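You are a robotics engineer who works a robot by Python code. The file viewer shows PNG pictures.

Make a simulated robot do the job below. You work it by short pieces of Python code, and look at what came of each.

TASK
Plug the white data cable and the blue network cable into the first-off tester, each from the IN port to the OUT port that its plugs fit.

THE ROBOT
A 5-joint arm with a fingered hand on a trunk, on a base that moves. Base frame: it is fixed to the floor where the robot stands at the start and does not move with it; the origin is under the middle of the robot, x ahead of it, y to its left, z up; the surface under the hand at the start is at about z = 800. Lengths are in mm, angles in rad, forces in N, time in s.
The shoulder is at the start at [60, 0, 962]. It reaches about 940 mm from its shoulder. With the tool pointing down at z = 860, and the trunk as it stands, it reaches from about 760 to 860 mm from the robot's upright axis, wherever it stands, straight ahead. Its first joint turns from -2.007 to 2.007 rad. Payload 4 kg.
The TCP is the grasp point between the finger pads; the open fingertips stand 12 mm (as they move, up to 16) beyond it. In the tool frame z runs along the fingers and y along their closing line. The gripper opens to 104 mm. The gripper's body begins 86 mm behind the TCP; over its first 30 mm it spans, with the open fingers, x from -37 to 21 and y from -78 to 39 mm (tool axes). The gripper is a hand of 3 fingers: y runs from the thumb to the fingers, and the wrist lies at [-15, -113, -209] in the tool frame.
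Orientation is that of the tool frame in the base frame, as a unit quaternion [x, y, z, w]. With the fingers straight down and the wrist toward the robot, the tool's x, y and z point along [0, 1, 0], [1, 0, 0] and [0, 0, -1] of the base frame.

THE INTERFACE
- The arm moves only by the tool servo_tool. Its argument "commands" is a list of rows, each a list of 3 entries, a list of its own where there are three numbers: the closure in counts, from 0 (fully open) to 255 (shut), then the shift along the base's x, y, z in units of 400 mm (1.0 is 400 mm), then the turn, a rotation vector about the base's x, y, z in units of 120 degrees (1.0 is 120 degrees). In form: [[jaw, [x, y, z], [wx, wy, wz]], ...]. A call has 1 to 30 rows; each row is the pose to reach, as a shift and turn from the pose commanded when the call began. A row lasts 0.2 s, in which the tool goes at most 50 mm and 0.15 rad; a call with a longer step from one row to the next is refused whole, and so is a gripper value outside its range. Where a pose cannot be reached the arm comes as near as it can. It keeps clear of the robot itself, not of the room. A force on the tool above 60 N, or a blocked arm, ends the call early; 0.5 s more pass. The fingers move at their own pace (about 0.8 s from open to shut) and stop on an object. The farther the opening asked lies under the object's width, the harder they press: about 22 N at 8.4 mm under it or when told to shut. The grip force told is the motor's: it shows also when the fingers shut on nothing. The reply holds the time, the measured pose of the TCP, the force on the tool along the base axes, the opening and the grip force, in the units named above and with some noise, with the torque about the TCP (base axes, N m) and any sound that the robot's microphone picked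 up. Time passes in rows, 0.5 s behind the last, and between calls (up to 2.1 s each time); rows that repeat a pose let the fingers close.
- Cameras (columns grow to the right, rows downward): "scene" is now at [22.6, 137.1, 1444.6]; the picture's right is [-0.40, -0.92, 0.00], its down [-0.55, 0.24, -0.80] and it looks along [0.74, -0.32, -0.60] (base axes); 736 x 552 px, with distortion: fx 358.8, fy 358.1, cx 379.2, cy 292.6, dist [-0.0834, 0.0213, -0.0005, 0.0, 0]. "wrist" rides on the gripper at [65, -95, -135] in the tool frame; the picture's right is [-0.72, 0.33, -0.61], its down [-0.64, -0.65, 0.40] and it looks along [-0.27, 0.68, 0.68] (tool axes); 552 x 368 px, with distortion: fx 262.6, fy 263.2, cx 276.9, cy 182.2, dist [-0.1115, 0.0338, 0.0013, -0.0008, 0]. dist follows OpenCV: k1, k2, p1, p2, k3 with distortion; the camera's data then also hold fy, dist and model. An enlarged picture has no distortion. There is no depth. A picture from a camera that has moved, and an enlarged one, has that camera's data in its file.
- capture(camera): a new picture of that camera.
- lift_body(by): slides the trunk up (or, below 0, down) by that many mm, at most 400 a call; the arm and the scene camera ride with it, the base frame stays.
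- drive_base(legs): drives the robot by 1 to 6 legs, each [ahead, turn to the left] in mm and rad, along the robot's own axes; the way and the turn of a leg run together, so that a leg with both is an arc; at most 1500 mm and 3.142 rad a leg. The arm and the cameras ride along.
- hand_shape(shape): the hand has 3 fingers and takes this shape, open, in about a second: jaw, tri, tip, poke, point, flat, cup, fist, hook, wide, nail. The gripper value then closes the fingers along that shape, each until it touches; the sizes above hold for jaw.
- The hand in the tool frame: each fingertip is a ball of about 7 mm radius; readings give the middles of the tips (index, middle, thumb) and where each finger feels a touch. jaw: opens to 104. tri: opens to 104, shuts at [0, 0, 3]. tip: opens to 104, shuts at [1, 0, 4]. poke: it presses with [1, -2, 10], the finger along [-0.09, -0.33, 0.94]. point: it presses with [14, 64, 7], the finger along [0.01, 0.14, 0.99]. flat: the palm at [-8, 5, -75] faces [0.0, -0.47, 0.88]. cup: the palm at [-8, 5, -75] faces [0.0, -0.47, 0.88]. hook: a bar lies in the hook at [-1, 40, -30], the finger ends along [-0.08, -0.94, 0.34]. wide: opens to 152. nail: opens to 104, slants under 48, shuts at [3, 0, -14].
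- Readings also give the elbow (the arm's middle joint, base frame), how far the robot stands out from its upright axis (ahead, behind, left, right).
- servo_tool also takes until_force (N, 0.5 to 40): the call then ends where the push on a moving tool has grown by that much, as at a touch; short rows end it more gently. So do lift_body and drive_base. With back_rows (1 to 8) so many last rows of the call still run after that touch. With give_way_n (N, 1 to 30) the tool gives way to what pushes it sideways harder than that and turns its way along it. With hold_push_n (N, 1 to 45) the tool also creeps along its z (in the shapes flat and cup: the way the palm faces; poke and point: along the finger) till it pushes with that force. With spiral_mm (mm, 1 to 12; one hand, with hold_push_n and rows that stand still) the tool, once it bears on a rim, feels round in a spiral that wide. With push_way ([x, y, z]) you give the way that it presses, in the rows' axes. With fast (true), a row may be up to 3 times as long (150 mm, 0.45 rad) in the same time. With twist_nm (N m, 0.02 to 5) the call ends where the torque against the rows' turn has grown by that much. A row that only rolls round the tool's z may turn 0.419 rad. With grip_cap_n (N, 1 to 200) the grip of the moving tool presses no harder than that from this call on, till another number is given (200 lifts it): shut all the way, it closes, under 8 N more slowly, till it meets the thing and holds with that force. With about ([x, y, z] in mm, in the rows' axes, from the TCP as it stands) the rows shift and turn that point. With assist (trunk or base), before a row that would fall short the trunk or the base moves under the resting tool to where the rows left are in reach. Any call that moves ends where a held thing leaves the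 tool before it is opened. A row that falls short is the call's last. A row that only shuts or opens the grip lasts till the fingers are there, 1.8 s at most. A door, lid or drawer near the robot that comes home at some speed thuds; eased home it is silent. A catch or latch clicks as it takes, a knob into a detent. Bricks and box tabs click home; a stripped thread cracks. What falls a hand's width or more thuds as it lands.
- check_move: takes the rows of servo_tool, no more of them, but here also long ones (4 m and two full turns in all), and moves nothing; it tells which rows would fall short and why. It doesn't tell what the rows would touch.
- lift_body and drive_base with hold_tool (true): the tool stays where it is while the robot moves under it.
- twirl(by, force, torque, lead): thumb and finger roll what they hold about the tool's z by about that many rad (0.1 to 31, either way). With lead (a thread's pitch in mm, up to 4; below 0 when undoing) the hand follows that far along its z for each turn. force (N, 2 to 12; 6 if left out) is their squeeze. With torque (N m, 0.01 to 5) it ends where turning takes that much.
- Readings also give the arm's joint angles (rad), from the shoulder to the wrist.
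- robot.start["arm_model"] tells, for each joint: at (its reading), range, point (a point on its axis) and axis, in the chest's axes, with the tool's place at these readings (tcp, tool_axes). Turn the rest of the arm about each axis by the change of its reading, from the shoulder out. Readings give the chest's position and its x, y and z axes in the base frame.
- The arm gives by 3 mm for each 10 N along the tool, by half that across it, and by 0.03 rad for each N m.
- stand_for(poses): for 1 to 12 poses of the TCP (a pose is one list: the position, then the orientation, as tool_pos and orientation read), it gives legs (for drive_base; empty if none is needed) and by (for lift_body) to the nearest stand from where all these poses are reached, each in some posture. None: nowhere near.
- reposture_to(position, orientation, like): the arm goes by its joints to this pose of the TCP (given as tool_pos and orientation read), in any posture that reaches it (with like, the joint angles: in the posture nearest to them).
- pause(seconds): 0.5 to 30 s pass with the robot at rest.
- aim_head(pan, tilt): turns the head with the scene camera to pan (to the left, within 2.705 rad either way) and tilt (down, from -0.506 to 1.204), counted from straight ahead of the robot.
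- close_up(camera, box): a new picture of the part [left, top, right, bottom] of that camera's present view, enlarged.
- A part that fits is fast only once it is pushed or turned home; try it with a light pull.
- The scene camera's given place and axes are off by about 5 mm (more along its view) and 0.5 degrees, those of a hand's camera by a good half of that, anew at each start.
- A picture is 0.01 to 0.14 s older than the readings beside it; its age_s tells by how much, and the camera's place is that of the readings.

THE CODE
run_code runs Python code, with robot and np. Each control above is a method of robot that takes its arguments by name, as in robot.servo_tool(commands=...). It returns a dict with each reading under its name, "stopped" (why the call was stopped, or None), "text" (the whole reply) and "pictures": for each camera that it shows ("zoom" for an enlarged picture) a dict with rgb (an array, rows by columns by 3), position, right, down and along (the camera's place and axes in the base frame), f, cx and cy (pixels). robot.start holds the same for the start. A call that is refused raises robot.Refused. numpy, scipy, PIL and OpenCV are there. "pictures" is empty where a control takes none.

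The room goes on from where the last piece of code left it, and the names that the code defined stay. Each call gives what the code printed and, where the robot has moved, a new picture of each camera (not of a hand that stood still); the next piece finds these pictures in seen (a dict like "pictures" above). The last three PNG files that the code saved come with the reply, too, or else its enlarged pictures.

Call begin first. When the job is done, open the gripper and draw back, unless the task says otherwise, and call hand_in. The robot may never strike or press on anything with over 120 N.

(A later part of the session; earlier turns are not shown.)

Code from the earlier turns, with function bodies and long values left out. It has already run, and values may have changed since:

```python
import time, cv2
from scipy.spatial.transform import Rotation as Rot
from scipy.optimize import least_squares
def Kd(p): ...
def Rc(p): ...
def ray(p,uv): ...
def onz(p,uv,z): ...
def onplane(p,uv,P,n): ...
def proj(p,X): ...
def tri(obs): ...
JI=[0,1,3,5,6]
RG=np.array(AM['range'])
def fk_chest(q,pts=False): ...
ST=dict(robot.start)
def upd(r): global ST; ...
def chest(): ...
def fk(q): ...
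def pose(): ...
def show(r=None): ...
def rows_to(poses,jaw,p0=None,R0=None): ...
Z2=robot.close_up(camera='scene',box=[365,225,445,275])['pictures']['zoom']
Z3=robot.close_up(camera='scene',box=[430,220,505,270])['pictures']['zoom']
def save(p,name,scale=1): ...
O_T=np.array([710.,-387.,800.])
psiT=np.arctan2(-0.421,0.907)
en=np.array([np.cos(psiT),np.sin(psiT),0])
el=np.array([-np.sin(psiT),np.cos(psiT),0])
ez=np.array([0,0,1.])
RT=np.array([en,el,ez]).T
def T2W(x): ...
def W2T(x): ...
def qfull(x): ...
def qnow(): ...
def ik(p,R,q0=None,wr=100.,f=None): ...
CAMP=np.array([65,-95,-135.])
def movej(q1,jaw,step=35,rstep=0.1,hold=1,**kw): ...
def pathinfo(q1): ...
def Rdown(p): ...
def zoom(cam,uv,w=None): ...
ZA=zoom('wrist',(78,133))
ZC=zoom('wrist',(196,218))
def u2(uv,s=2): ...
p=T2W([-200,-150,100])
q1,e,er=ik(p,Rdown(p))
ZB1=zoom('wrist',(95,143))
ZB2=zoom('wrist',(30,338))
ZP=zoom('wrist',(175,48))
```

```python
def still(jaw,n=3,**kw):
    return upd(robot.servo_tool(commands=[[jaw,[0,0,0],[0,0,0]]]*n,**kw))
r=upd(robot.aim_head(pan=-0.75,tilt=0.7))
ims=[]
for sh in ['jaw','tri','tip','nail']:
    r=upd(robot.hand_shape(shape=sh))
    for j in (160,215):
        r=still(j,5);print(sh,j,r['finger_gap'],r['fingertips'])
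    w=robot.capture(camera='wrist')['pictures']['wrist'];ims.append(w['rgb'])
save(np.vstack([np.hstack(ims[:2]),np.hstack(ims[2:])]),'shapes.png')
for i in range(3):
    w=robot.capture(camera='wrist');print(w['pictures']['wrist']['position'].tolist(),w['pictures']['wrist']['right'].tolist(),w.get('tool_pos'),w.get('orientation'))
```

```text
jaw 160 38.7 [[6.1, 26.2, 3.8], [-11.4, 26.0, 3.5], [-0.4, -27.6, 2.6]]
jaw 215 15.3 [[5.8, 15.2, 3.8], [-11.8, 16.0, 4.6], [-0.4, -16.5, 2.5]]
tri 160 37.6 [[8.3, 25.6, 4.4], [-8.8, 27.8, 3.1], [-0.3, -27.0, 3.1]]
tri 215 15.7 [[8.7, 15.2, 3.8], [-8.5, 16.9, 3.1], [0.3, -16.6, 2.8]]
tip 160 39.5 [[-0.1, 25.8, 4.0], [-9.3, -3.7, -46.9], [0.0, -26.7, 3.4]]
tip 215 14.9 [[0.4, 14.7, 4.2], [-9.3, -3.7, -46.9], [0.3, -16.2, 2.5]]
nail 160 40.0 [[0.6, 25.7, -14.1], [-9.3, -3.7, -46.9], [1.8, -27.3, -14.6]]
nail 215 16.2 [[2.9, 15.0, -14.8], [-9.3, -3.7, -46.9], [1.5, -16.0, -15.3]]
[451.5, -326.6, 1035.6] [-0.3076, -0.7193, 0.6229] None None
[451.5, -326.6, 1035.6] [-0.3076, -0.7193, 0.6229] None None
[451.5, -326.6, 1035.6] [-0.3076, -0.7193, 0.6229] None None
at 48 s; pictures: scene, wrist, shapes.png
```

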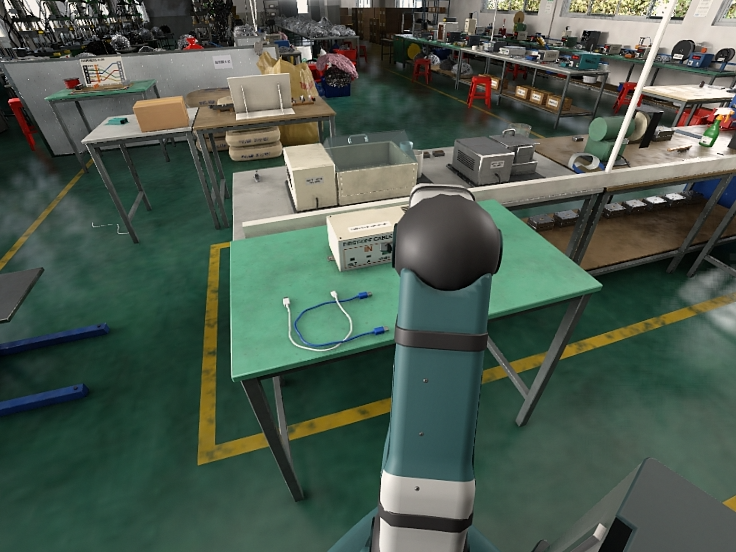

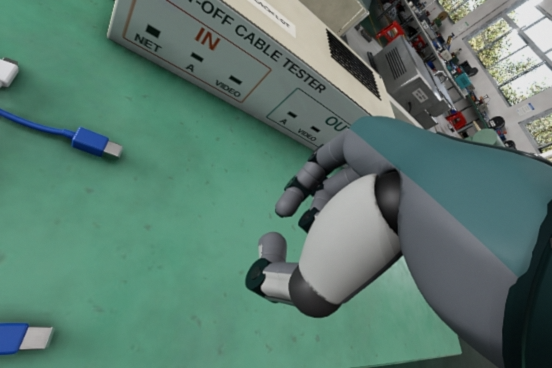

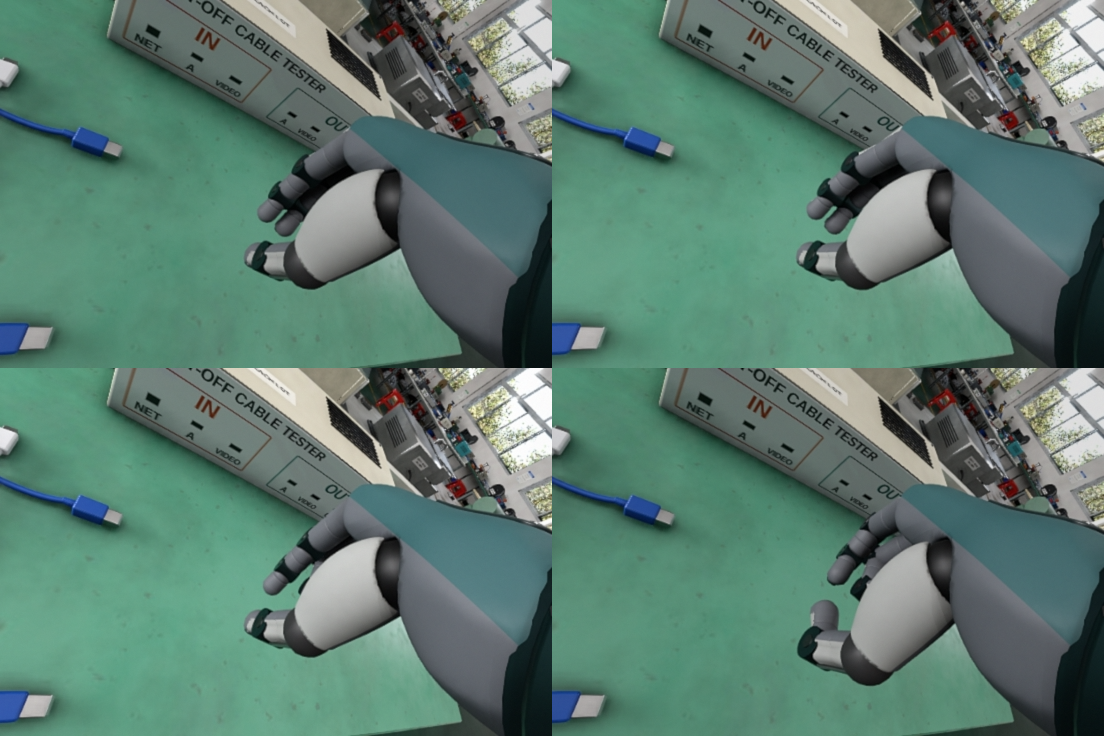

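```python
r=upd(robot.hand_shape(shape='tip'));r=still(200,5)
PORT={'iN':(-38,36,12.5,8.8),'iA':(-88,36,12.8,5.3),'iV':(-138,36,14.8,5.3),'oA':(-227.5,36,12.8,5.3),'oV':(-272.3,36,14.8,5.3),'oC':(-317,36,9.2,3.3),'oN':(-362,36,12.5,8.8)}
def rectify(p,c,u,v,hw,hh,s=10):
    a=np.arange(-hw*s,hw*s+1)/s;b=np.arange(-hh*s,hh*s+1)/s
    A,B=np.meshgrid(a,b);X=c+A[...,None]*u+B[...,None]*v
    K,d=Kd(p);cc=(X-p['position'])@Rc(p);x=cc[...,0]/cc[...,2];y=cc[...,1]/cc[...,2];r2=x*x+y*y
    k=1+d[0]*r2+d[1]*r2*r2;xd=x*k+2*d[2]*x*y+d[3]*(r2+2*x*x);yd=y*k+d[2]*(r2+2*y*y)+2*d[3]*x*y
    return cv2.remap(p['rgb'],(K[0,0]*xd+K[0,2]).astype('f4'),(K[1,1]*yd+K[1,2]).astype('f4'),cv2.INTER_CUBIC,borderValue=(255,0,255))
def portW(k): return T2W([0,PORT[k][0],PORT[k][1]])
def findport(p,k,hw=18,hh=16):
    c=portW(k);im=rectify(p,c,-el,-ez,hw,hh);g=im.astype(float).mean(2);g=cv2.GaussianBlur(g,(0,0),1.0)
    bg=np.median(g);dk=np.percentile(g,1);m=(g<(bg+dk)/2).astype('u1')
    n,lab,st,cen=cv2.connectedComponentsWithStats(m);best=None
    for i in range(1,n):
        w,h,a=st[i,2]/10,st[i,3]/10,st[i,4]/100
        if abs(w-PORT[k][2])<1.8 and abs(h-PORT[k][3])<1.8 and a>0.8*w*h:
            X=c+(cen[i,0]/10-hw)*(-el)+(cen[i,1]/10-hh)*(-ez)
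            mm=lab==i;ww=np.median(mm.sum(1)[mm.any(1)])/10;hh_=np.median(mm.sum(0)[mm.any(0)])/10
            best=(proj(p,X),X,ww,hh_)
    return best,im
OBS=[]
def observe(cam,keys=None,verbose=True):
    f=robot.capture(camera=cam)['pictures'][cam];H,Wd=f['rgb'].shape[:2];out={}
    for k in keys or PORT:
        c=portW(k)
        if (c-f['position'])@f['along']<50: continue
        uv=proj(f,c)
        if not(15<uv[0]<Wd-15 and 15<uv[1]<H-15): continue
        z=zoom(cam,uv);b,im=findport(z,k)
        if b is None: continue
        z=dict(z);z.pop('rgb');OBS.append((k,z,b[0]));out[k]=(W2T(b[1])[1:].round(2).tolist(),b[2],b[3])
    if verbose: print(cam,out)
    return f
f=observe('wrist');f=observe('scene')
def Rtilt(th,yaw=0.,phi=0.):
    # plug heading (table frame yaw) along +x side, tool leaning back by th
    d=np.cos(yaw)*en+np.sin(yaw)*el;rt=np.cross(d,ez)
    z=-np.cos(th)*ez+np.sin(th)*d;y=rt
    R=np.array([np.cross(y,z),y,z]).T
    return Rot.from_rotvec(d*phi).as_matrix()@R
def ik_roll(p,pitch,roll):
    # position + elevation of roll axis (down positive) + roll joint
    def res(x):
        q=qfull(np.r_[x,roll]);pp,RR=fk(q);a=RR@np.array([0,.6018,.7986]);return np.r_[pp-p,200*(np.arcsin(-a[2])-pitch)]
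    s=least_squares(res,qnow()[JI[:4]],bounds=(RG[JI[:4],0]+.02,RG[JI[:4],1]-.02));return qfull(np.r_[s.x,roll]),s.fun
for pt,pi,ro in [([-100,-200,90],0.6,0),([-100,-330,90],0.5,0.6),([-80,-350,80],0.5,1.0),([-80,-200,80],0.5,1.0),([-80,-100,80],0.5,-0.8)]:
    q1,e=ik_roll(T2W(pt),pi,ro);p,R=fk(q1);print(q1,e,'cam',W2T(p+R@CAMP),'z',R[:,2]@RT,'y',R[:,1]@RT)
```

```text
wrist {'iN': ([-34.14, 47.78], np.float64(12.8), np.float64(8.5)), 'iA': ([-83.55, 48.22], np.float64(13.0), np.float64(5.5)), 'iV': ([-132.6, 48.48], np.float64(14.9), np.float64(5.5)), 'oA': ([-220.64, 48.98], np.float64(12.9), np.float64(5.5)), 'oV': ([-264.4, 49.31], np.float64(14.7), np.float64(5.5)), 'oC': ([-303.17, 24.15], np.float64(8.5), np.float64(1.4))}
scene {'iN': ([-37.58, 35.59], np.float64(13.1), np.float64(9.2)), 'iA': ([-87.55, 35.93], np.float64(13.4), np.float64(5.8))}
[ 0.858  0.597  0.     1.575  0.    -0.001  0.   ] [ 0.  0. -0.  0.] cam [-194.675  -86.041  187.595] z [ 0.291 -0.131 -0.948] y [ 0.864 -0.389  0.319]
[ 1.035  0.743  0.     1.418  0.    -0.089  0.6  ] [ 0. -0.  0.  0.] cam [-174.619 -217.592  205.201] z [ 0.574  0.019 -0.819] y [ 0.442 -0.849  0.29 ]
[ 1.048  0.834  0.     1.32   0.    -0.083  1.   ] [-0.  0. -0.  0.] cam [-158.177 -257.51   209.649] z [ 0.737  0.1   -0.668] y [ 0.214 -0.973  0.09 ]
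[ 0.878  0.653  0.     1.654  0.    -0.237  1.   ] [ 0.  0. -0.  0.] cam [-172.716 -122.091  209.649] z [ 0.709  0.224 -0.668] y [ 0.376 -0.922  0.09 ]
[ 0.672  0.568  0.     1.718  0.    -0.215 -0.8  ] [-0.  0. -0.  0.] cam [-229.2    -13.427  121.467] z [ 0.385 -0.537 -0.751] y [0.907 0.37  0.2  ]
at 51 s; pictures: scene, wrist, 068_zoom.png, 069_zoom.png, 070_zoom.png
```

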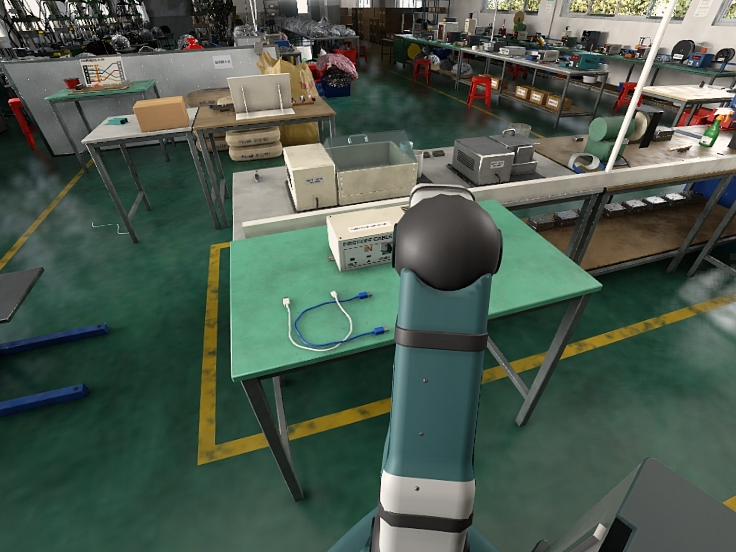

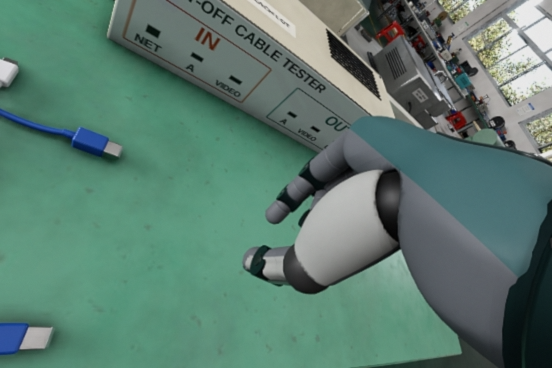

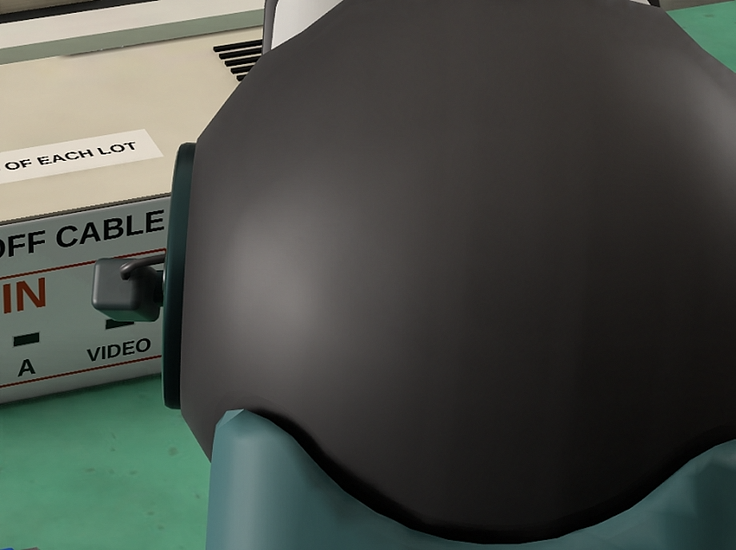

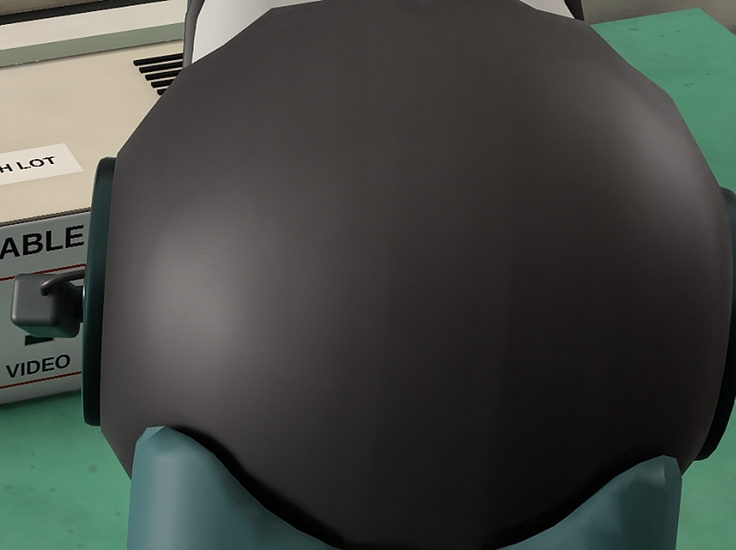

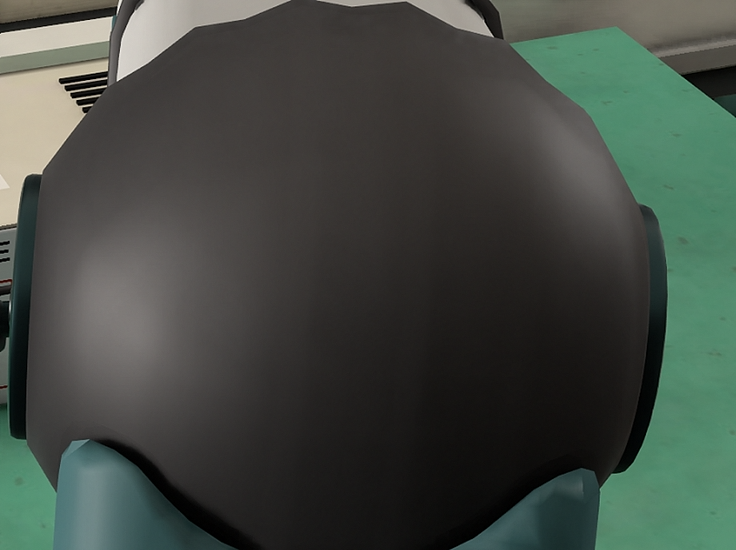

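```python
OBS=[o for o in OBS if o[0]!='oC']
for k in PORT: PORT[k]=(PORT[k][0]+4,45,)+PORT[k][2:]
ims=[]
for pt,pi,ro in [([-110,-200,90],0.6,0),([-110,-330,90],0.5,0.6),([-100,-380,80],0.5,1.0),([-100,-200,80],0.5,1.0),([-100,-100,90],0.5,0.6),([-100,-150,100],0.5,-0.6),([-120,-400,100],0.5,-0.5)]:
    q1,e=ik_roll(T2W(pt),pi,ro);r=movej(q1,200,hold=3)
    if r['stopped']: break
    f=observe('wrist');ims.append(f['rgb'])
ims.append(ims[0]*0)
save(np.vstack([np.hstack(ims[i:i+2]) for i in range(0,8,2)]),'views.png')
```

```text
wrist {'iN': ([-32.64, 43.37], np.float64(13.0), np.float64(9.0)), 'iA': ([-82.37, 43.68], np.float64(13.1), np.float64(5.7)), 'iV': ([-131.75, 44.0], np.float64(15.0), np.float64(5.6)), 'oA': ([-220.39, 44.5], np.float64(13.0), np.float64(5.6)), 'oV': ([-264.31, 44.84], np.float64(14.8), np.float64(5.6))}
wrist {'oA': ([-225.1, 46.58], np.float64(13.0), np.float64(5.6)), 'oV': ([-269.23, 47.0], np.float64(14.9), np.float64(5.6)), 'oC': ([-313.2, 47.39], np.float64(9.4), np.float64(3.5)), 'oN': ([-357.02, 47.82], np.float64(12.7), np.float64(8.8))}
wrist {'oV': ([-269.88, 44.88], np.float64(15.0), np.float64(5.6)), 'oC': ([-314.27, 45.35], np.float64(9.4), np.float64(3.6)), 'oN': ([-358.46, 45.82], np.float64(12.8), np.float64(8.9))}
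wrist {'iA': ([-84.31, 44.33], np.float64(13.2), np.float64(5.7)), 'iV': ([-134.19, 44.82], np.float64(15.2), np.float64(5.6)), 'oA': ([-223.6, 45.69], np.float64(13.0), np.float64(5.65)), 'oV': ([-268.01, 46.1], np.float64(15.0), np.float64(5.6)), 'oC': ([-312.34, 46.53], np.float64(9.4), np.float64(3.6)), 'oN': ([-356.45, 46.97], np.float64(12.7), np.float64(8.9))}
wrist {'iN': ([-34.24, 47.63], np.float64(12.8), np.float64(8.9)), 'iA': ([-83.42, 47.96], np.float64(13.0), np.float64(5.6)), 'iV': ([-132.33, 48.27], np.float64(14.9), np.float64(5.6))}
wrist {'iN': ([-33.45, 42.01], np.float64(13.0), np.float64(9.0)), 'iA': ([-83.14, 42.29], np.float64(13.1), np.float64(5.7)), 'iV': ([-132.55, 42.61], np.float64(15.0), np.float64(5.7)), 'oA': ([-221.23, 43.12], np.float64(12.9), np.float64(5.6)), 'oN': ([-353.35, 43.9], np.float64(12.7), np.float64(8.9))}
wrist {'oC': ([-311.93, 43.05], np.float64(9.5), np.float64(3.6)), 'oN': ([-356.3, 43.3], np.float64(12.9), np.float64(9.0))}
at 67 s; pictures: scene, wrist, views.png
```

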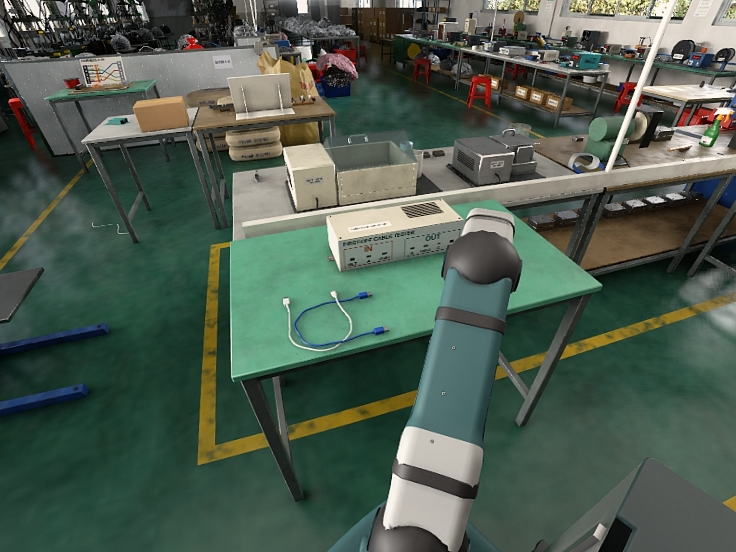

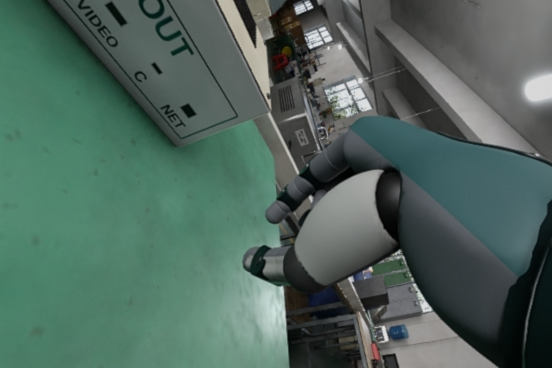

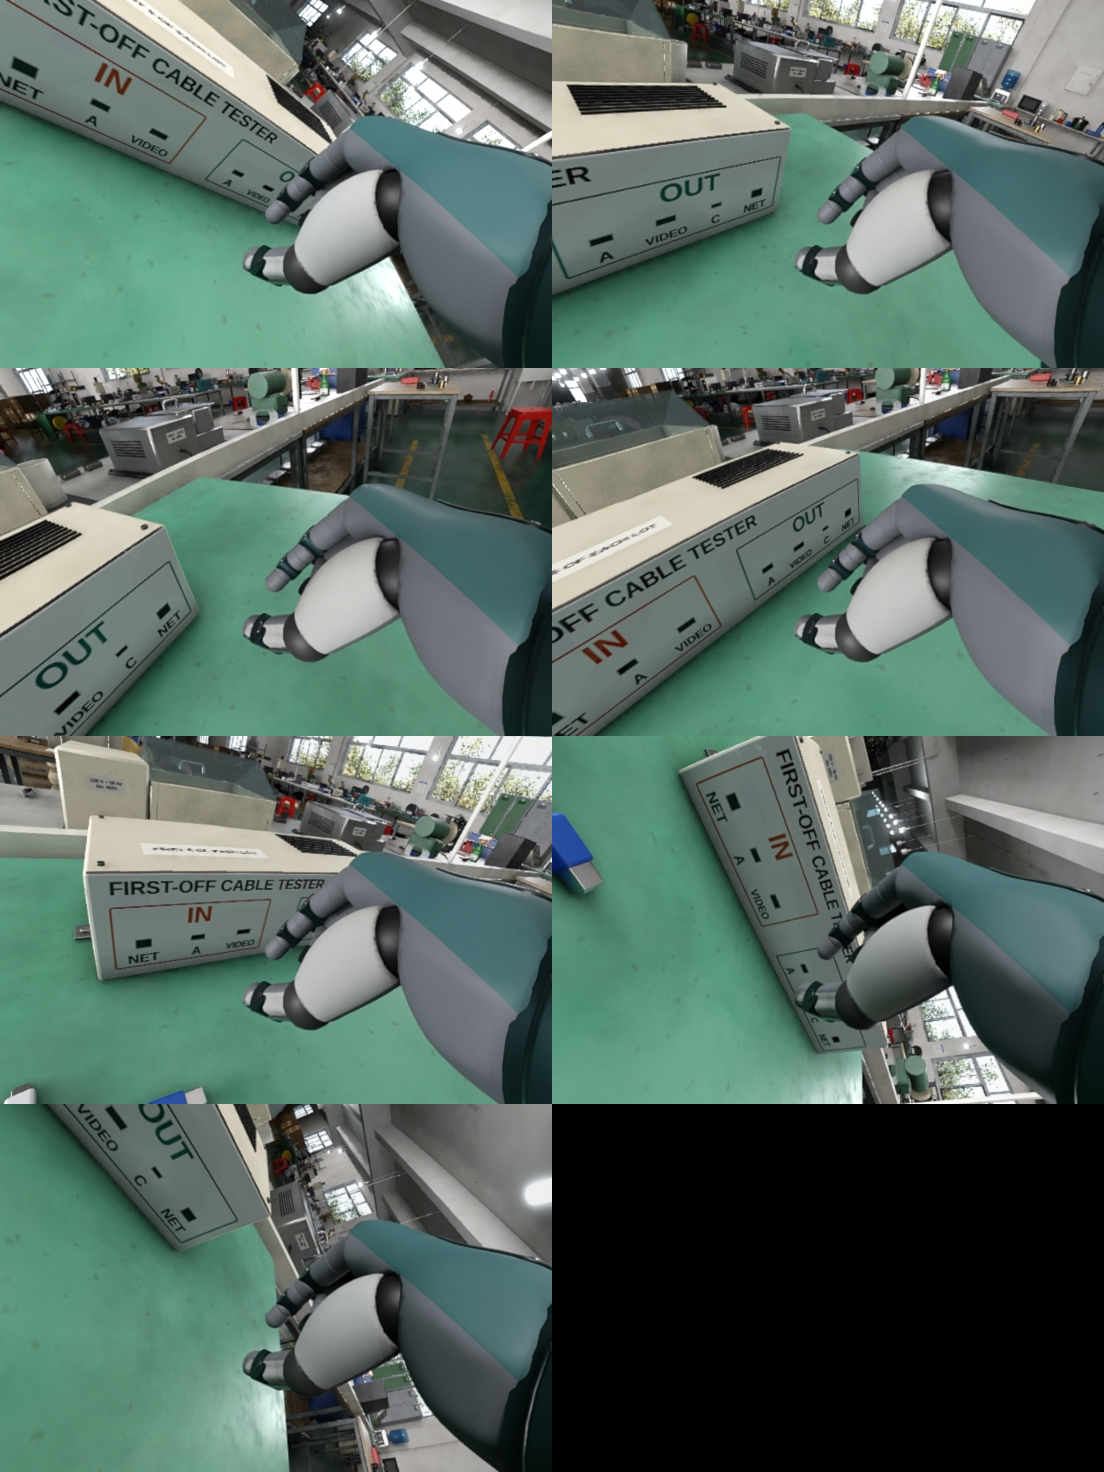

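```python
for k in PORT: PORT[k]=(PORT[k][0]-2,40,)+PORT[k][2:]
for pan,tilt in [(-0.75,0.7),(-0.3,0.4),(-1.2,0.5),(-0.9,1.1),(-0.2,1.0)]:
    r=upd(robot.aim_head(pan=pan,tilt=tilt));f=observe('scene')
CAL={'wrist':np.zeros(6),'scene':np.zeros(6)}
def corr(p,cam=None,c=None):
    cam=cam or p['cam'];c=CAL[cam] if c is None else c
    R=Rc(p);o=dict(p);o['position']=np.array(p['position'])+R@c[:3];R2=R@Rot.from_rotvec(c[3:6]).as_matrix()
    o['right'],o['down'],o['along']=R2.T;o['cam']=cam;return o
KEYS=list(PORT)
def ba(x,detail=False):
    cw,cs=x[:6],x[6:12];n0,yaw,z0=x[12:15];ls=dict(zip(KEYS,x[15:22]));out=[]
    for k,z,uv in OBS:
        X=T2W([n0-np.sin(yaw)*ls[k],ls[k],z0]);p=corr(z,c=cw if z['cam']=='wrist' else cs)
        d=(X-p['position'])@p['along'];out.append((proj(p,X)-uv)*d/p['f'])
    if detail: return out
    return np.r_[np.concatenate(out)/0.15,cw[:3]/3,cw[3:]/0.006,cs[:3]/5,cs[3:]/0.01]
x0=np.r_[np.zeros(12),0,0,45,[PORT[k][0] for k in KEYS]]
s=least_squares(ba,x0,loss='soft_l1',x_scale='jac');x=s.x
sd=np.sqrt(np.diag(np.linalg.inv(s.jac.T@s.jac)))
print(x[:6],x[6:12],x[12:15],x[15:]);print(sd)
for (k,z,uv),e in zip(OBS,ba(x,True)): print(k,z['cam'][0],e.round(2),end='; ')
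```

```text
scene {'iN': ([-37.71, 35.68], np.float64(13.2), np.float64(9.2)), 'iA': ([-87.47, 35.89], np.float64(13.4), np.float64(5.8)), 'iV': ([-137.33, 36.06], np.float64(15.2), np.float64(5.8)), 'oA': ([-227.3, 36.28], np.float64(13.4), np.float64(5.8)), 'oV': ([-271.95, 36.35], np.float64(15.3), np.float64(5.8)), 'oC': ([-316.81, 36.52], np.float64(9.8), np.float64(3.8)), 'oN': ([-361.69, 36.65], np.float64(13.1), np.float64(9.2))}
scene {'iN': ([-37.3, 38.62], np.float64(13.1), np.float64(9.1)), 'iA': ([-87.23, 38.81], np.float64(13.3), np.float64(5.8)), 'iV': ([-137.06, 38.74], np.float64(15.2), np.float64(5.8)), 'oA': ([-226.75, 39.13], np.float64(13.3), np.float64(5.8)), 'oV': ([-271.52, 39.34], np.float64(15.3), np.float64(5.8)), 'oC': ([-316.32, 39.44], np.float64(9.7), np.float64(3.8)), 'oN': ([-361.25, 39.49], np.float64(13.1), np.float64(9.1))}
scene {'iN': ([-38.31, 34.96], np.float64(13.1), np.float64(9.2)), 'iA': ([-88.29, 35.06], np.float64(13.4), np.float64(5.9)), 'iV': ([-138.19, 35.14], np.float64(15.3), np.float64(5.8)), 'oA': ([-227.96, 35.19], np.float64(13.4), np.float64(5.9)), 'oV': ([-272.68, 35.25], np.float64(15.3), np.float64(5.8))}
scene {'iN': ([-36.01, 33.99], np.float64(13.2), np.float64(9.2)), 'iA': ([-86.08, 34.31], np.float64(13.3), np.float64(5.9)), 'iV': ([-136.04, 34.53], np.float64(15.3), np.float64(5.8)), 'oA': ([-225.76, 34.97], np.float64(13.4), np.float64(5.9)), 'oV': ([-270.73, 35.11], np.float64(15.3), np.float64(5.8))}
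scene {'iN': ([-37.19, 37.56], np.float64(13.1), np.float64(9.1)), 'iA': ([-87.14, 37.87], np.float64(13.3), np.float64(5.9)), 'iV': ([-136.82, 38.23], np.float64(15.2), np.float64(5.8)), 'oA': ([-226.69, 38.67], np.float64(13.3), np.float64(5.8)), 'oV': ([-271.41, 39.05], np.float64(15.3), np.float64(5.8)), 'oC': ([-316.2, 39.21], np.float64(9.6), np.float64(3.7)), 'oN': ([-361.09, 39.49], np.float64(13.1), np.float64(9.1))}
[-0.971 -0.927  6.174 -0.008 -0.002  0.002] [ 0.704 -3.582 -3.435  0.002 -0.003  0.002] [ 6.756  0.002 38.591] [ -36.401  -86.595 -136.72  -227.255 -272.325 -317.47  -362.691]
[0.399 0.341 0.33  0.001 0.001 0.001 0.336 0.325 0.109 0.    0.    0.    0.463 0.001 0.31  0.145 0.163 0.186 0.225 0.239 0.261 0.28 ]
iN w [-0.81 -0.14]; iA w [-0.83 -0.07]; iV w [-0.63 -0.05]; oA w [-0.16  0.09]; oV w [-0.08  0.15]; iN s [ 0.01 -0.11]; iA s [-0.08  0.06]; iN w [1.62 0.3 ]; iA w [1.4  0.07]; iV w [ 1.38 -0.05]; oA w [ 1.57 -0.23]; oV w [ 1.61 -0.26]; oA w [-1.01  1.52]; oV w [-1.    1.48]; oC w [-0.84  1.38]; oN w [-0.56  1.28]; oV w [-0.09 -0.38]; oC w [-0.25 -0.17]; oN w [-0.16 -0.18]; iA w [ 1.1  -0.86]; iV w [ 0.46 -0.35]; oA w [ 0.13 -0.01]; oV w [0.06 0.09]; oC w [0.08 0.13]; oN w [0.27 0.07]; iN w [0.07 2.46]; iA w [0.05 2.39]; iV w [0.16 2.29]; iN w [-0.18 -0.38]; iA w [-0.1  -0.23]; iV w [-0.07 -0.08]; oA w [0.03 0.14]; oN w [-0.07 -0.07]; oC w [ 0.11 -0.1 ]; oN w [ 0.17 -0.16]; iN s [-0.11 -0.02]; iA s [-0.    0.02]; iV s [-0.05  0.04]; oA s [-0.08 -0.01]; oV s [ 0.04 -0.08]; oC s [ 0.03 -0.05]; oN s [ 0.06 -0.06]; iN s [ 0.29 -0.18]; iA s [ 0.13 -0.14]; iV s [ 0.05 -0.32]; oA s [ 0.16 -0.18]; oV s [ 0.09 -0.12]; oC s [ 0.08 -0.13]; oN s [ 0.03 -0.18]; iN s [-0.05 -0.2 ]; iA s [-0.15 -0.1 ]; iV s [-0.23 -0.03]; oA s [-0.06 -0.14]; oV s [-0.   -0.14];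 iN s [-0.22 -0.01]; iA s [-0.31  0.15]; iV s [-0.38  0.19]; oA s [-0.08  0.2 ]; oV s [-0.22  0.21]; iN s [0.12 0.18]; iA s [0.01 0.22]; iV s [0.07 0.33]; oA s [0.13 0.32]; oV s [0.07 0.45]; oC s [0.13 0.4 ]; oN s [0.09 0.44];
at 73 s; pictures: scene, wrist, 165_zoom.png, 166_zoom.png, 167_zoom.png
```

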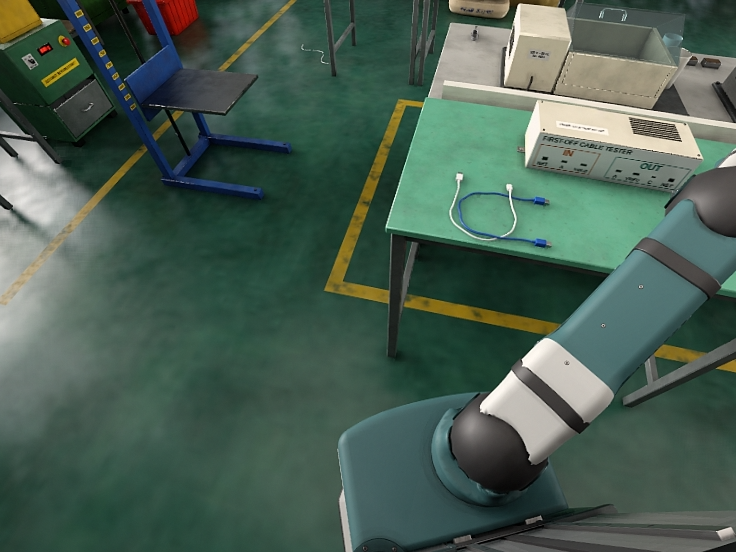

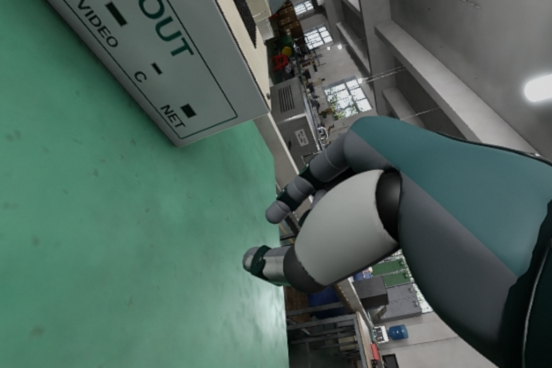

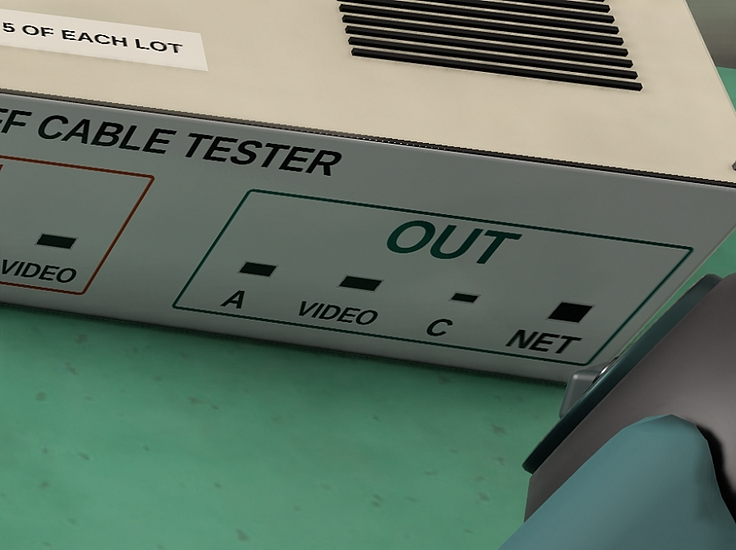

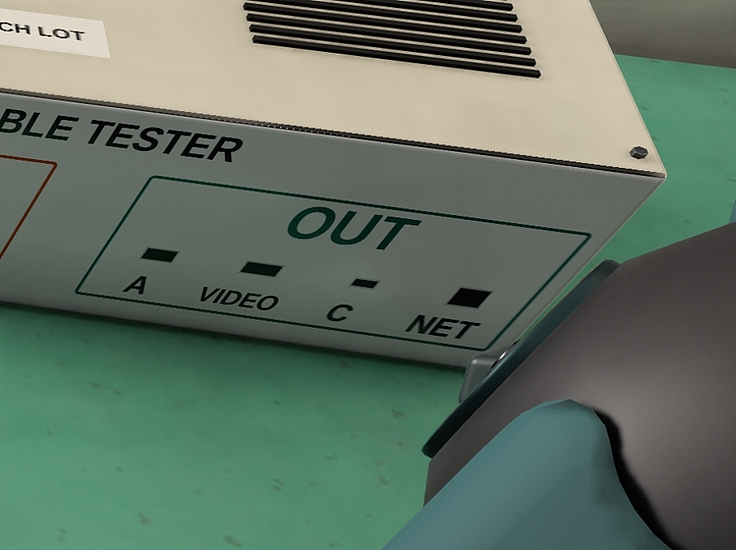

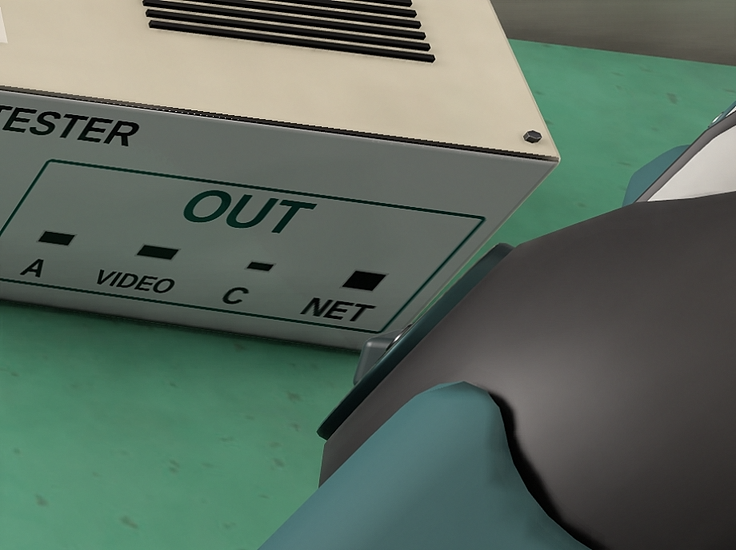

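```python
vk=[]
for k,z,uv in OBS:
    key=(z['cam'],)+tuple(np.round(z['position'],0))
    if key not in vk: vk.append(key)
vi=[vk.index((z['cam'],)+tuple(np.round(z['position'],0))) for k,z,uv in OBS]
NV=len(vk)
def jointpert(p,dq):
    st=p['st'];q=np.array(st['joint angles']);c=np.array(st['chest position']);C=np.array(st['chest axes']).T
    p0,R0=fk_chest(q);p1,R1=fk_chest(q+qfull(dq));D=C@R1@R0.T@C.T
    o=dict(p);o['position']=c+C@p1+D@(np.array(p['position'])-c-C@p0)
    for a in ('right','down','along'): o[a]=D@np.array(p[a])
    return o
def ba2(x,detail=False):
    cw,cs=x[:6],x[6:12];n0,yaw,z0=x[12:15];ls=dict(zip(KEYS,x[15:22]));D=x[22:].reshape(NV,5);out=[]
    for (k,z,uv),v in zip(OBS,vi):
        X=T2W([n0-np.sin(yaw)*ls[k],ls[k],z0])
        if z['cam']=='wrist': p=jointpert(corr(z,c=cw),D[v])
        else: p=corr(z,c=cs+np.r_[0,0,0,D[v,:3]*0.2])
        c=(X-p['position'])@np.array([p['right'],p['down'],p['along']]).T
        out.append((c[:2]/c[2]*p['f']+[p['cx'],p['cy']]-uv)*c[2]/p['f'])
    if detail: return out
    return np.r_[np.concatenate(out)/0.07,cw[:3]/3,cw[3:]/0.006,cs[:3]/5,cs[3:]/0.01,D.ravel()/0.002]
x0=np.r_[x,np.zeros(NV*5)]
s=least_squares(ba2,x0,x_scale='jac',max_nfev=12);x2=s.x
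sd=np.sqrt(np.diag(np.linalg.inv(s.jac.T@s.jac)))
print(x2[:3],x2[3:6]*1000,x2[6:9],x2[9:12]*1000,x2[12:15],x2[15:22],np.diff(x2[15:22]));print(sd[:22])
print(x2[22:].reshape(NV,5)*1000);print(np.std(ba2(x2,True)))
```

```text
[-1.134  1.617  2.098] [-3.192  1.712  2.981] [ 1.163 -2.204 -3.592] [ 2.107 -4.235  1.26 ] [ 2.52   0.003 40.541] [ -34.942  -85.021 -134.976 -225.013 -269.928 -314.88  -359.885] [-50.079 -49.955 -90.037 -44.915 -44.952 -45.005]
[0.979 0.631 2.004 0.001 0.001 0.001 0.463 0.508 0.535 0.001 0.001 0.    2.204 0.001 1.572 0.76  0.831 0.911 1.077 1.166 1.258 1.356]
[[-0.662  0.527  1.857  0.809 -0.134]
 [ 0.317  0.231 -1.307 -0.     0.   ]
 [ 0.795  0.264 -1.482 -0.672 -0.255]
 [-0.289 -1.647  2.817  1.237 -0.602]
 [ 0.608 -0.506  0.428  0.251  0.202]
 [ 0.724  5.065 -4.601 -1.108  0.521]
 [ 0.526 -0.361  2.664  0.866 -1.963]
 [-1.329 -1.789  1.16   0.862  1.589]
 [-0.944  0.253 -0.837 -0.371  0.984]
 [ 0.099  0.299 -0.22  -0.    -0.   ]
 [ 0.831 -0.043  1.24   0.     0.   ]
 [-0.944 -0.386  0.397 -0.    -0.   ]
 [-0.286 -0.135 -0.1    0.     0.   ]]
0.03769324621243564
at 73 s; pictures: none, as the robot has not moved
```

```python
CAL['wrist']=x2[:6].copy();CAL['scene']=x2[6:12].copy()
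O_T=T2W([x2[12],0,0]);psiT+=x2[13]
en=np.array([np.cos(psiT),np.sin(psiT),0]);el=np.array([-np.sin(psiT),np.cos(psiT),0]);RT=np.array([en,el,ez]).T
for k,l in zip(KEYS,[-35,-85,-135,-225,-270,-315,-360]): PORT[k]=(l,40.3)+PORT[k][2:]
print(O_T,psiT)
def topmap(ps,n0,n1,l0,l1,z=3,s=3,name='map.png',grid=50):
    c=T2W([(n0+n1)/2,(l0+l1)/2,z]);im=None
    for p in ps:
        a=rectify(corr(p),c,-el,-en,(l1-l0)/2,(n1-n0)/2,s)
        if im is None: im=a
        else:
            m=cv2.erode((~((a[...,0]>250)&(a[...,1]<5)&(a[...,2]>250))).astype('u1'),np.ones((9,9),'u1'))>0;im[m]=a[m]
    im=im.copy()
    for n in range(int(np.ceil(n0/grid)*grid),int(n1)+1,grid):
        y=int((n1-n)*s);cv2.line(im,(0,y),(12,y),(255,255,0),1);cv2.putText(im,str(n),(14,y+4),0,0.4,(255,255,0),1)
        for l in range(int(np.ceil(l0/grid)*grid),int(l1)+1,grid): cv2.drawMarker(im,(int((l1-l)*s),y),(255,255,0),0,5,1)
    for l in range(int(np.ceil(l0/grid)*grid),int(l1)+1,grid):
        xx=int((l1-l)*s);cv2.putText(im,str(l),(xx-12,12),0,0.4,(255,255,0),1)
    if name: save(im,name)
    return im
def cap(cam):
    p=robot.capture(camera=cam)['pictures'][cam];p['cam']=cam;return p
def zat(cam,X,w=None):
    f=cap(cam);return zoom(cam,proj(corr(f),X),w)
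r=upd(robot.aim_head(pan=-0.55,tilt=0.8))
zz=zat('scene',T2W([-180,60,0]),150)
im=topmap([zz],-330,20,-100,230)
```

```text
[ 712.286 -388.061  800.   ] -0.43142676367570915
at 75 s; pictures: scene, wrist, map.png
```

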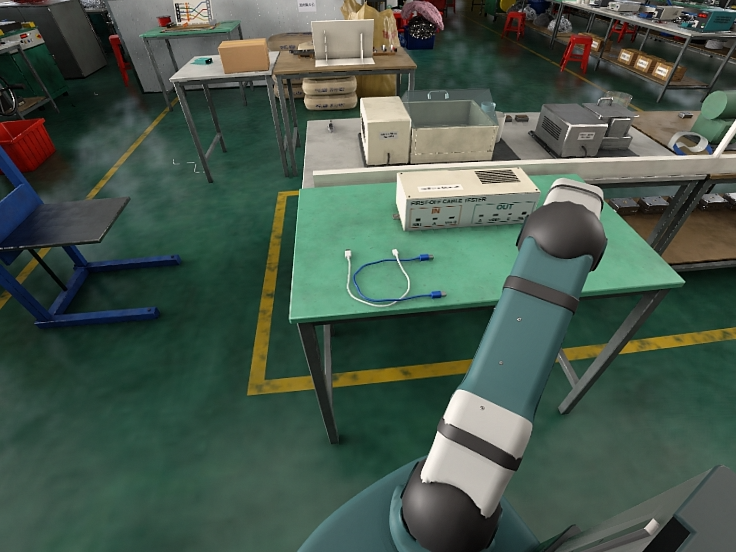

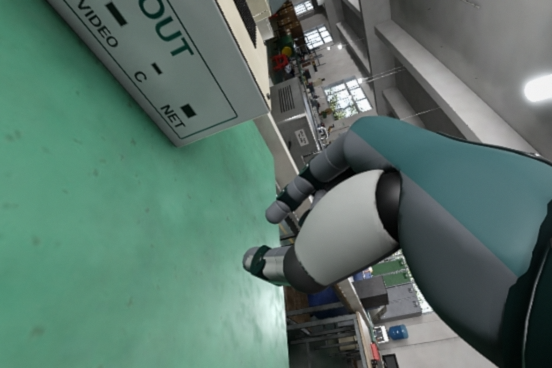

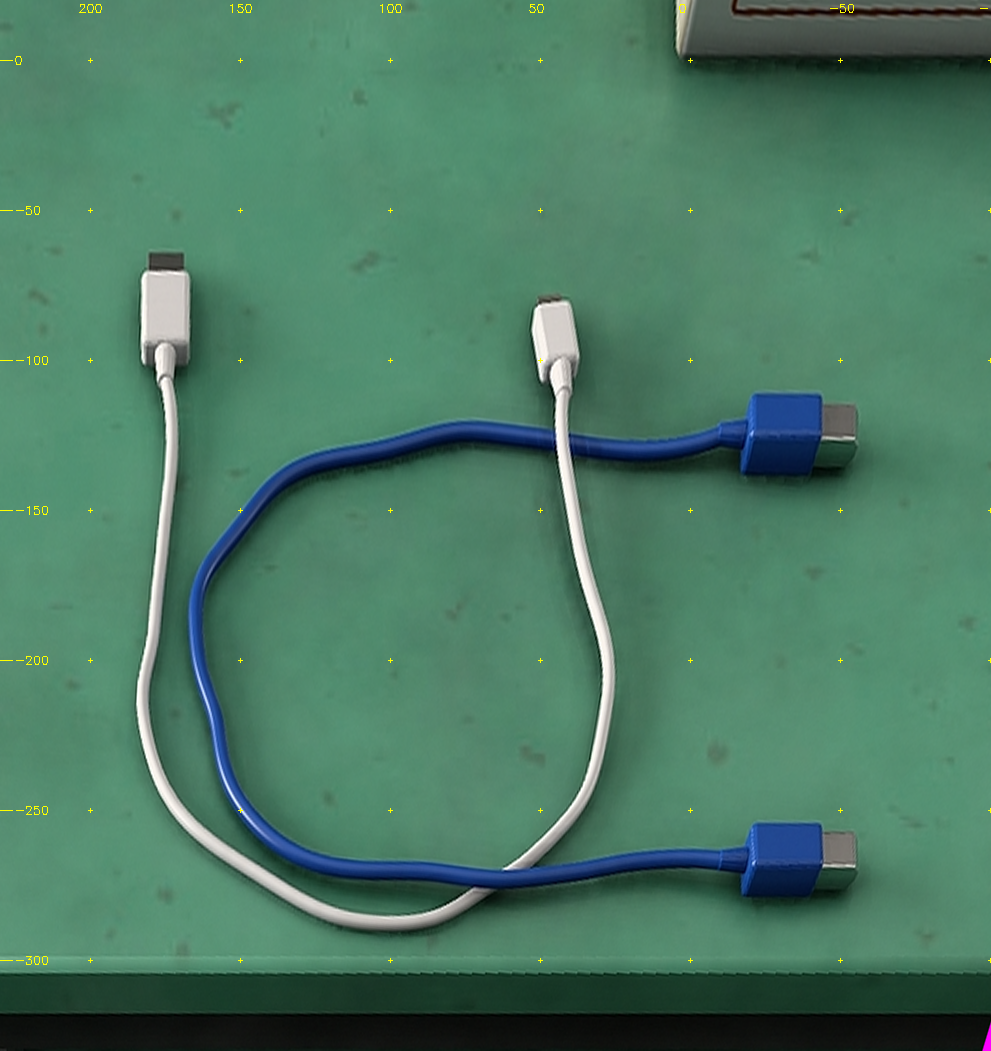

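```python
PP=np.array([0.2,-0.7,3.4])
def upvec(tau,phi=0.):
    return np.array([np.sin(tau)*np.cos(phi),np.sin(phi),-np.cos(tau)*np.cos(phi)])
def ikg(P,up,q0=None,off=None,f=None):
    f=f or fk;off=PP if off is None else off;q0=qnow() if q0 is None else q0
    def res(x):
        p,R=f(qfull(x));return np.r_[p+R@off-P,200*(R[2]-up)]
    s=least_squares(res,np.clip(q0[JI],RG[JI,0]+.021,RG[JI,1]-.021),bounds=(RG[JI,0]+.02,RG[JI,1]-.02),xtol=1e-10)
    return qfull(s.x),np.linalg.norm(s.fun)
def camtool():
    # tool pose from the (noise free) hand camera pose
    w=robot.capture(camera='wrist')['pictures']['wrist'];R=Rc(w)@RCT.T
    return np.array(w['position'])-R@PCT,R
_a=[];_b=[]
for k,z,uv in OBS:
    if z['cam']=='wrist':
        R=Rot.from_quat(z['st']['orientation']).as_matrix();_a.append(R.T@(z['position']-np.array(z['st']['tool_pos'])));_b.append(R.T@Rc(z))
PCT=np.mean(_a,0);RCT=Rot.from_matrix(np.array(_b)).mean().as_matrix();print(PCT,np.std(_a,0),RCT.T)
def state(pr=True):
    p,R=camtool();P=W2T(p+R@PP);y=R[:,1]@RT
    tau=np.degrees(np.arctan2(R[2,0],-R[2,2]));phi=np.degrees(np.arcsin(R[2,1]));psi=np.degrees(np.arctan2(y[0],-y[1]))
    if pr: print('pinch',P.round(2),'tau %.1f phi %.1f psi %.1f'%(tau,phi,psi),'F',(np.array(ST['contact_force'])@RT).round(1),'gap',ST['finger_gap'],'grip',ST['finger_force'],'stop',ST['stopped'])
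    return P,tau,phi,psi
def go(PT_,tau=None,phi=None,jaw=None,step=25,rstep=0.08,hold=2,dry=False,**kw):
    # straight line of the pinch point to PT_ (table frame), tilt interpolated, yaw free
    global JAW
    jaw=JAW if jaw is None else jaw;JAW=jaw
    q0=qnow();p0,R0=fk(q0);pm,Rm=camtool();D=(pm+Rm@PP)-(p0+R0@PP)
    t0=np.arctan2(R0[2,0],-R0[2,2]);f0=np.arcsin(R0[2,1])
    t1=t0 if tau is None else t0+np.radians(tau)-np.arctan2(Rm[2,0],-Rm[2,2]);f1=f0 if phi is None else f0+np.radians(phi)-np.arcsin(Rm[2,1])
    A=p0+R0@PP;B=T2W(PT_)-D
    n=int(max(1,np.ceil(np.linalg.norm(B-A)/step),np.ceil(1.7*np.hypot(t1-t0,f1-f0)/rstep)))
    q=q0;ps=[]
    for s in np.linspace(0,1,n+1)[1:]:
        q,e=ikg(A+(B-A)*s,upvec(t0+(t1-t0)*s,f0+(f1-f0)*s),q)
        if e>0.5: raise RuntimeError('unreachable %s %s %s'%(s,e,q))
        ps.append(fk(q))
    if dry: return q
    ps+=[ps[-1]]*hold
    while ps:
        ch,ps=ps[:30],ps[30:]
        r=upd(robot.servo_tool(commands=rows_to(ch,jaw,p0,R0),**kw));p0,R0=ch[-1]
        if r['stopped']: print('STOP',r['stopped']);break
    return r
JAW=170
r=go([-150,-200,100],0,0);state()
r=go([-150,-200,22],0,0);state()
r=go([-150,-200,0],step=2,until_force=3);state();print(r['text'])
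r=upd(robot.pause(seconds=1));state();print(r['text'])
```

```text
[  65.464  -94.081 -135.116] [0.722 1.08  0.852] [[-0.719  0.326 -0.614]
 [-0.641 -0.653  0.404]
 [-0.269  0.684  0.678]]
pinch [-149.68 -199.68  100.94] tau 0.2 phi 0.1 psi 63.7 F [ 0.4 -0.  -0.2] gap 32.9 grip 0.0 stop None
pinch [-148.9  -199.91   20.94] tau -0.1 phi -0.3 psi 64.1 F [-0.7 -0.3  1. ] gap 32.9 grip 0.0 stop None
STOP stopped in row 9: the force on the tool changed by as much as was asked; the commanded pose now lies on the row's line, as far along as the tool got
pinch [-150.15 -200.06    8.84] tau 0.0 phi -0.3 psi 63.9 F [-0.5 -0.9  0.5] gap 33.6 grip 0.0 stop stopped in row 9: the force on the tool changed by as much as was asked; the commanded pose now lies on the row's line, as far along as the tool got
clock: 81.4
tool_pos: [493.5, -507.4, 812.0]
orientation: [0.942, 0.336, -0.001, -0.001]
contact_force: [-0.8, -0.6, 0.5]
torque: [0.01, -0.01, 0.02]
finger_gap: 33.6
finger_force: 0.0
shape: tip
fingertips: [[0.0, 23.9, 3.3], [-9.3, -3.7, -46.9], [0.3, -25.1, 2.7]]
touch: [[2.4, 25.9, 11.6], -, -]
joint angles: [0.887, 0.689, 0.0, 1.508, 0.0, 0.302, -0.002]
elbow: [214.0, -189.3, 1200.2]
joints allow a turn about the tool's z of: [0.0, 0.0]
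trunk travel left (down, up): [-475.0, 515.0]
robot x, y, heading: [-2.0, 2.8, 0.002]
stands out: [534.0, 286.0, 326.0, 554.0]
chest position: [-0.3, 0.6, 962.2]
chest axes: [[1.0, 0.0, 0.0], [0.0, 1.0, 0.0], [0.0, 0.0, 1.0]]
head pan, tilt: [-0.55, 0.801]
stopped in row 9: the force on the tool changed by as much as was asked; the commanded pose now lies on the row's line, as far along as the tool got
pinch [-150.21 -200.03    8.9 ] tau 0.0 phi -0.3 psi 63.9 F [-0.1  0.7  0.3] gap 33.6 grip 0.0 stop None
clock: 82.4
tool_pos: [493.5, -507.4, 812.1]
orientation: [0.942, 0.336, -0.001, -0.001]
contact_force: [0.2, 0.7, 0.3]
mean force: [0.1, 0.01, 1.23]
torque: [-0.04, -0.01, 0.02]
finger_gap: 33.6
finger_force: 0.0
shape: tip
fingertips: [[0.0, 23.9, 3.3], [-9.3, -3.7, -46.9], [0.3, -25.1, 2.7]]
touch: [[2.7, 26.2, 11.9], -, -]
joint angles: [0.887, 0.689, 0.0, 1.508, 0.0, 0.302, -0.002]
elbow: [214.0, -189.3, 1200.2]
trunk travel left (down, up): [-475.0, 515.0]
robot x, y, heading: [-2.0, 2.8, 0.002]
stands out: [534.0, 286.0, 326.0, 554.0]
chest position: [-0.3, 0.6, 962.2]
chest axes: [[1.0, 0.0, 0.0], [0.0, 1.0, 0.0], [0.0, 0.0, 1.0]]
head pan, tilt: [-0.55, 0.801]
at 82 s; pictures: scene, wrist
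```

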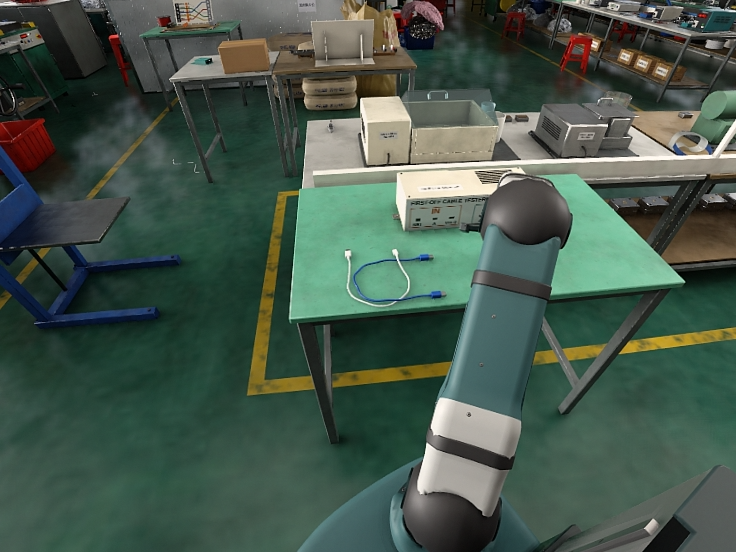

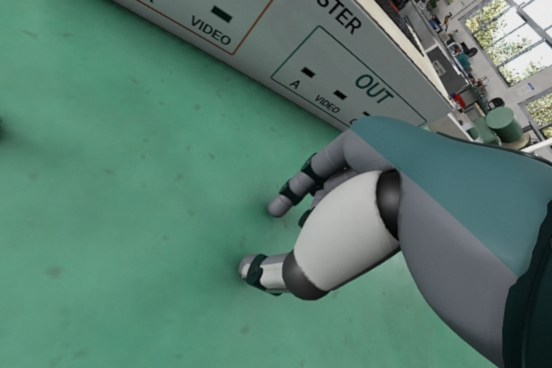

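```python
r=go([-150,-200,60],0,0,jaw=215);r=still(215,3)
za=zoom('wrist',(262,235),120);save(za,'t1.png',2)
r=upd(robot.hand_shape(shape='nail'));r=still(215,6);print(r['fingertips'],r['finger_gap'])
zb=zoom('wrist',(275,235),120);save(zb,'t2.png',2)
```

```text
[[3.2, 14.8, -13.8], [-9.3, -3.7, -46.9], [1.9, -16.2, -15.4]] 17.0
at 89 s; pictures: scene, wrist, t1.png, t2.png
```

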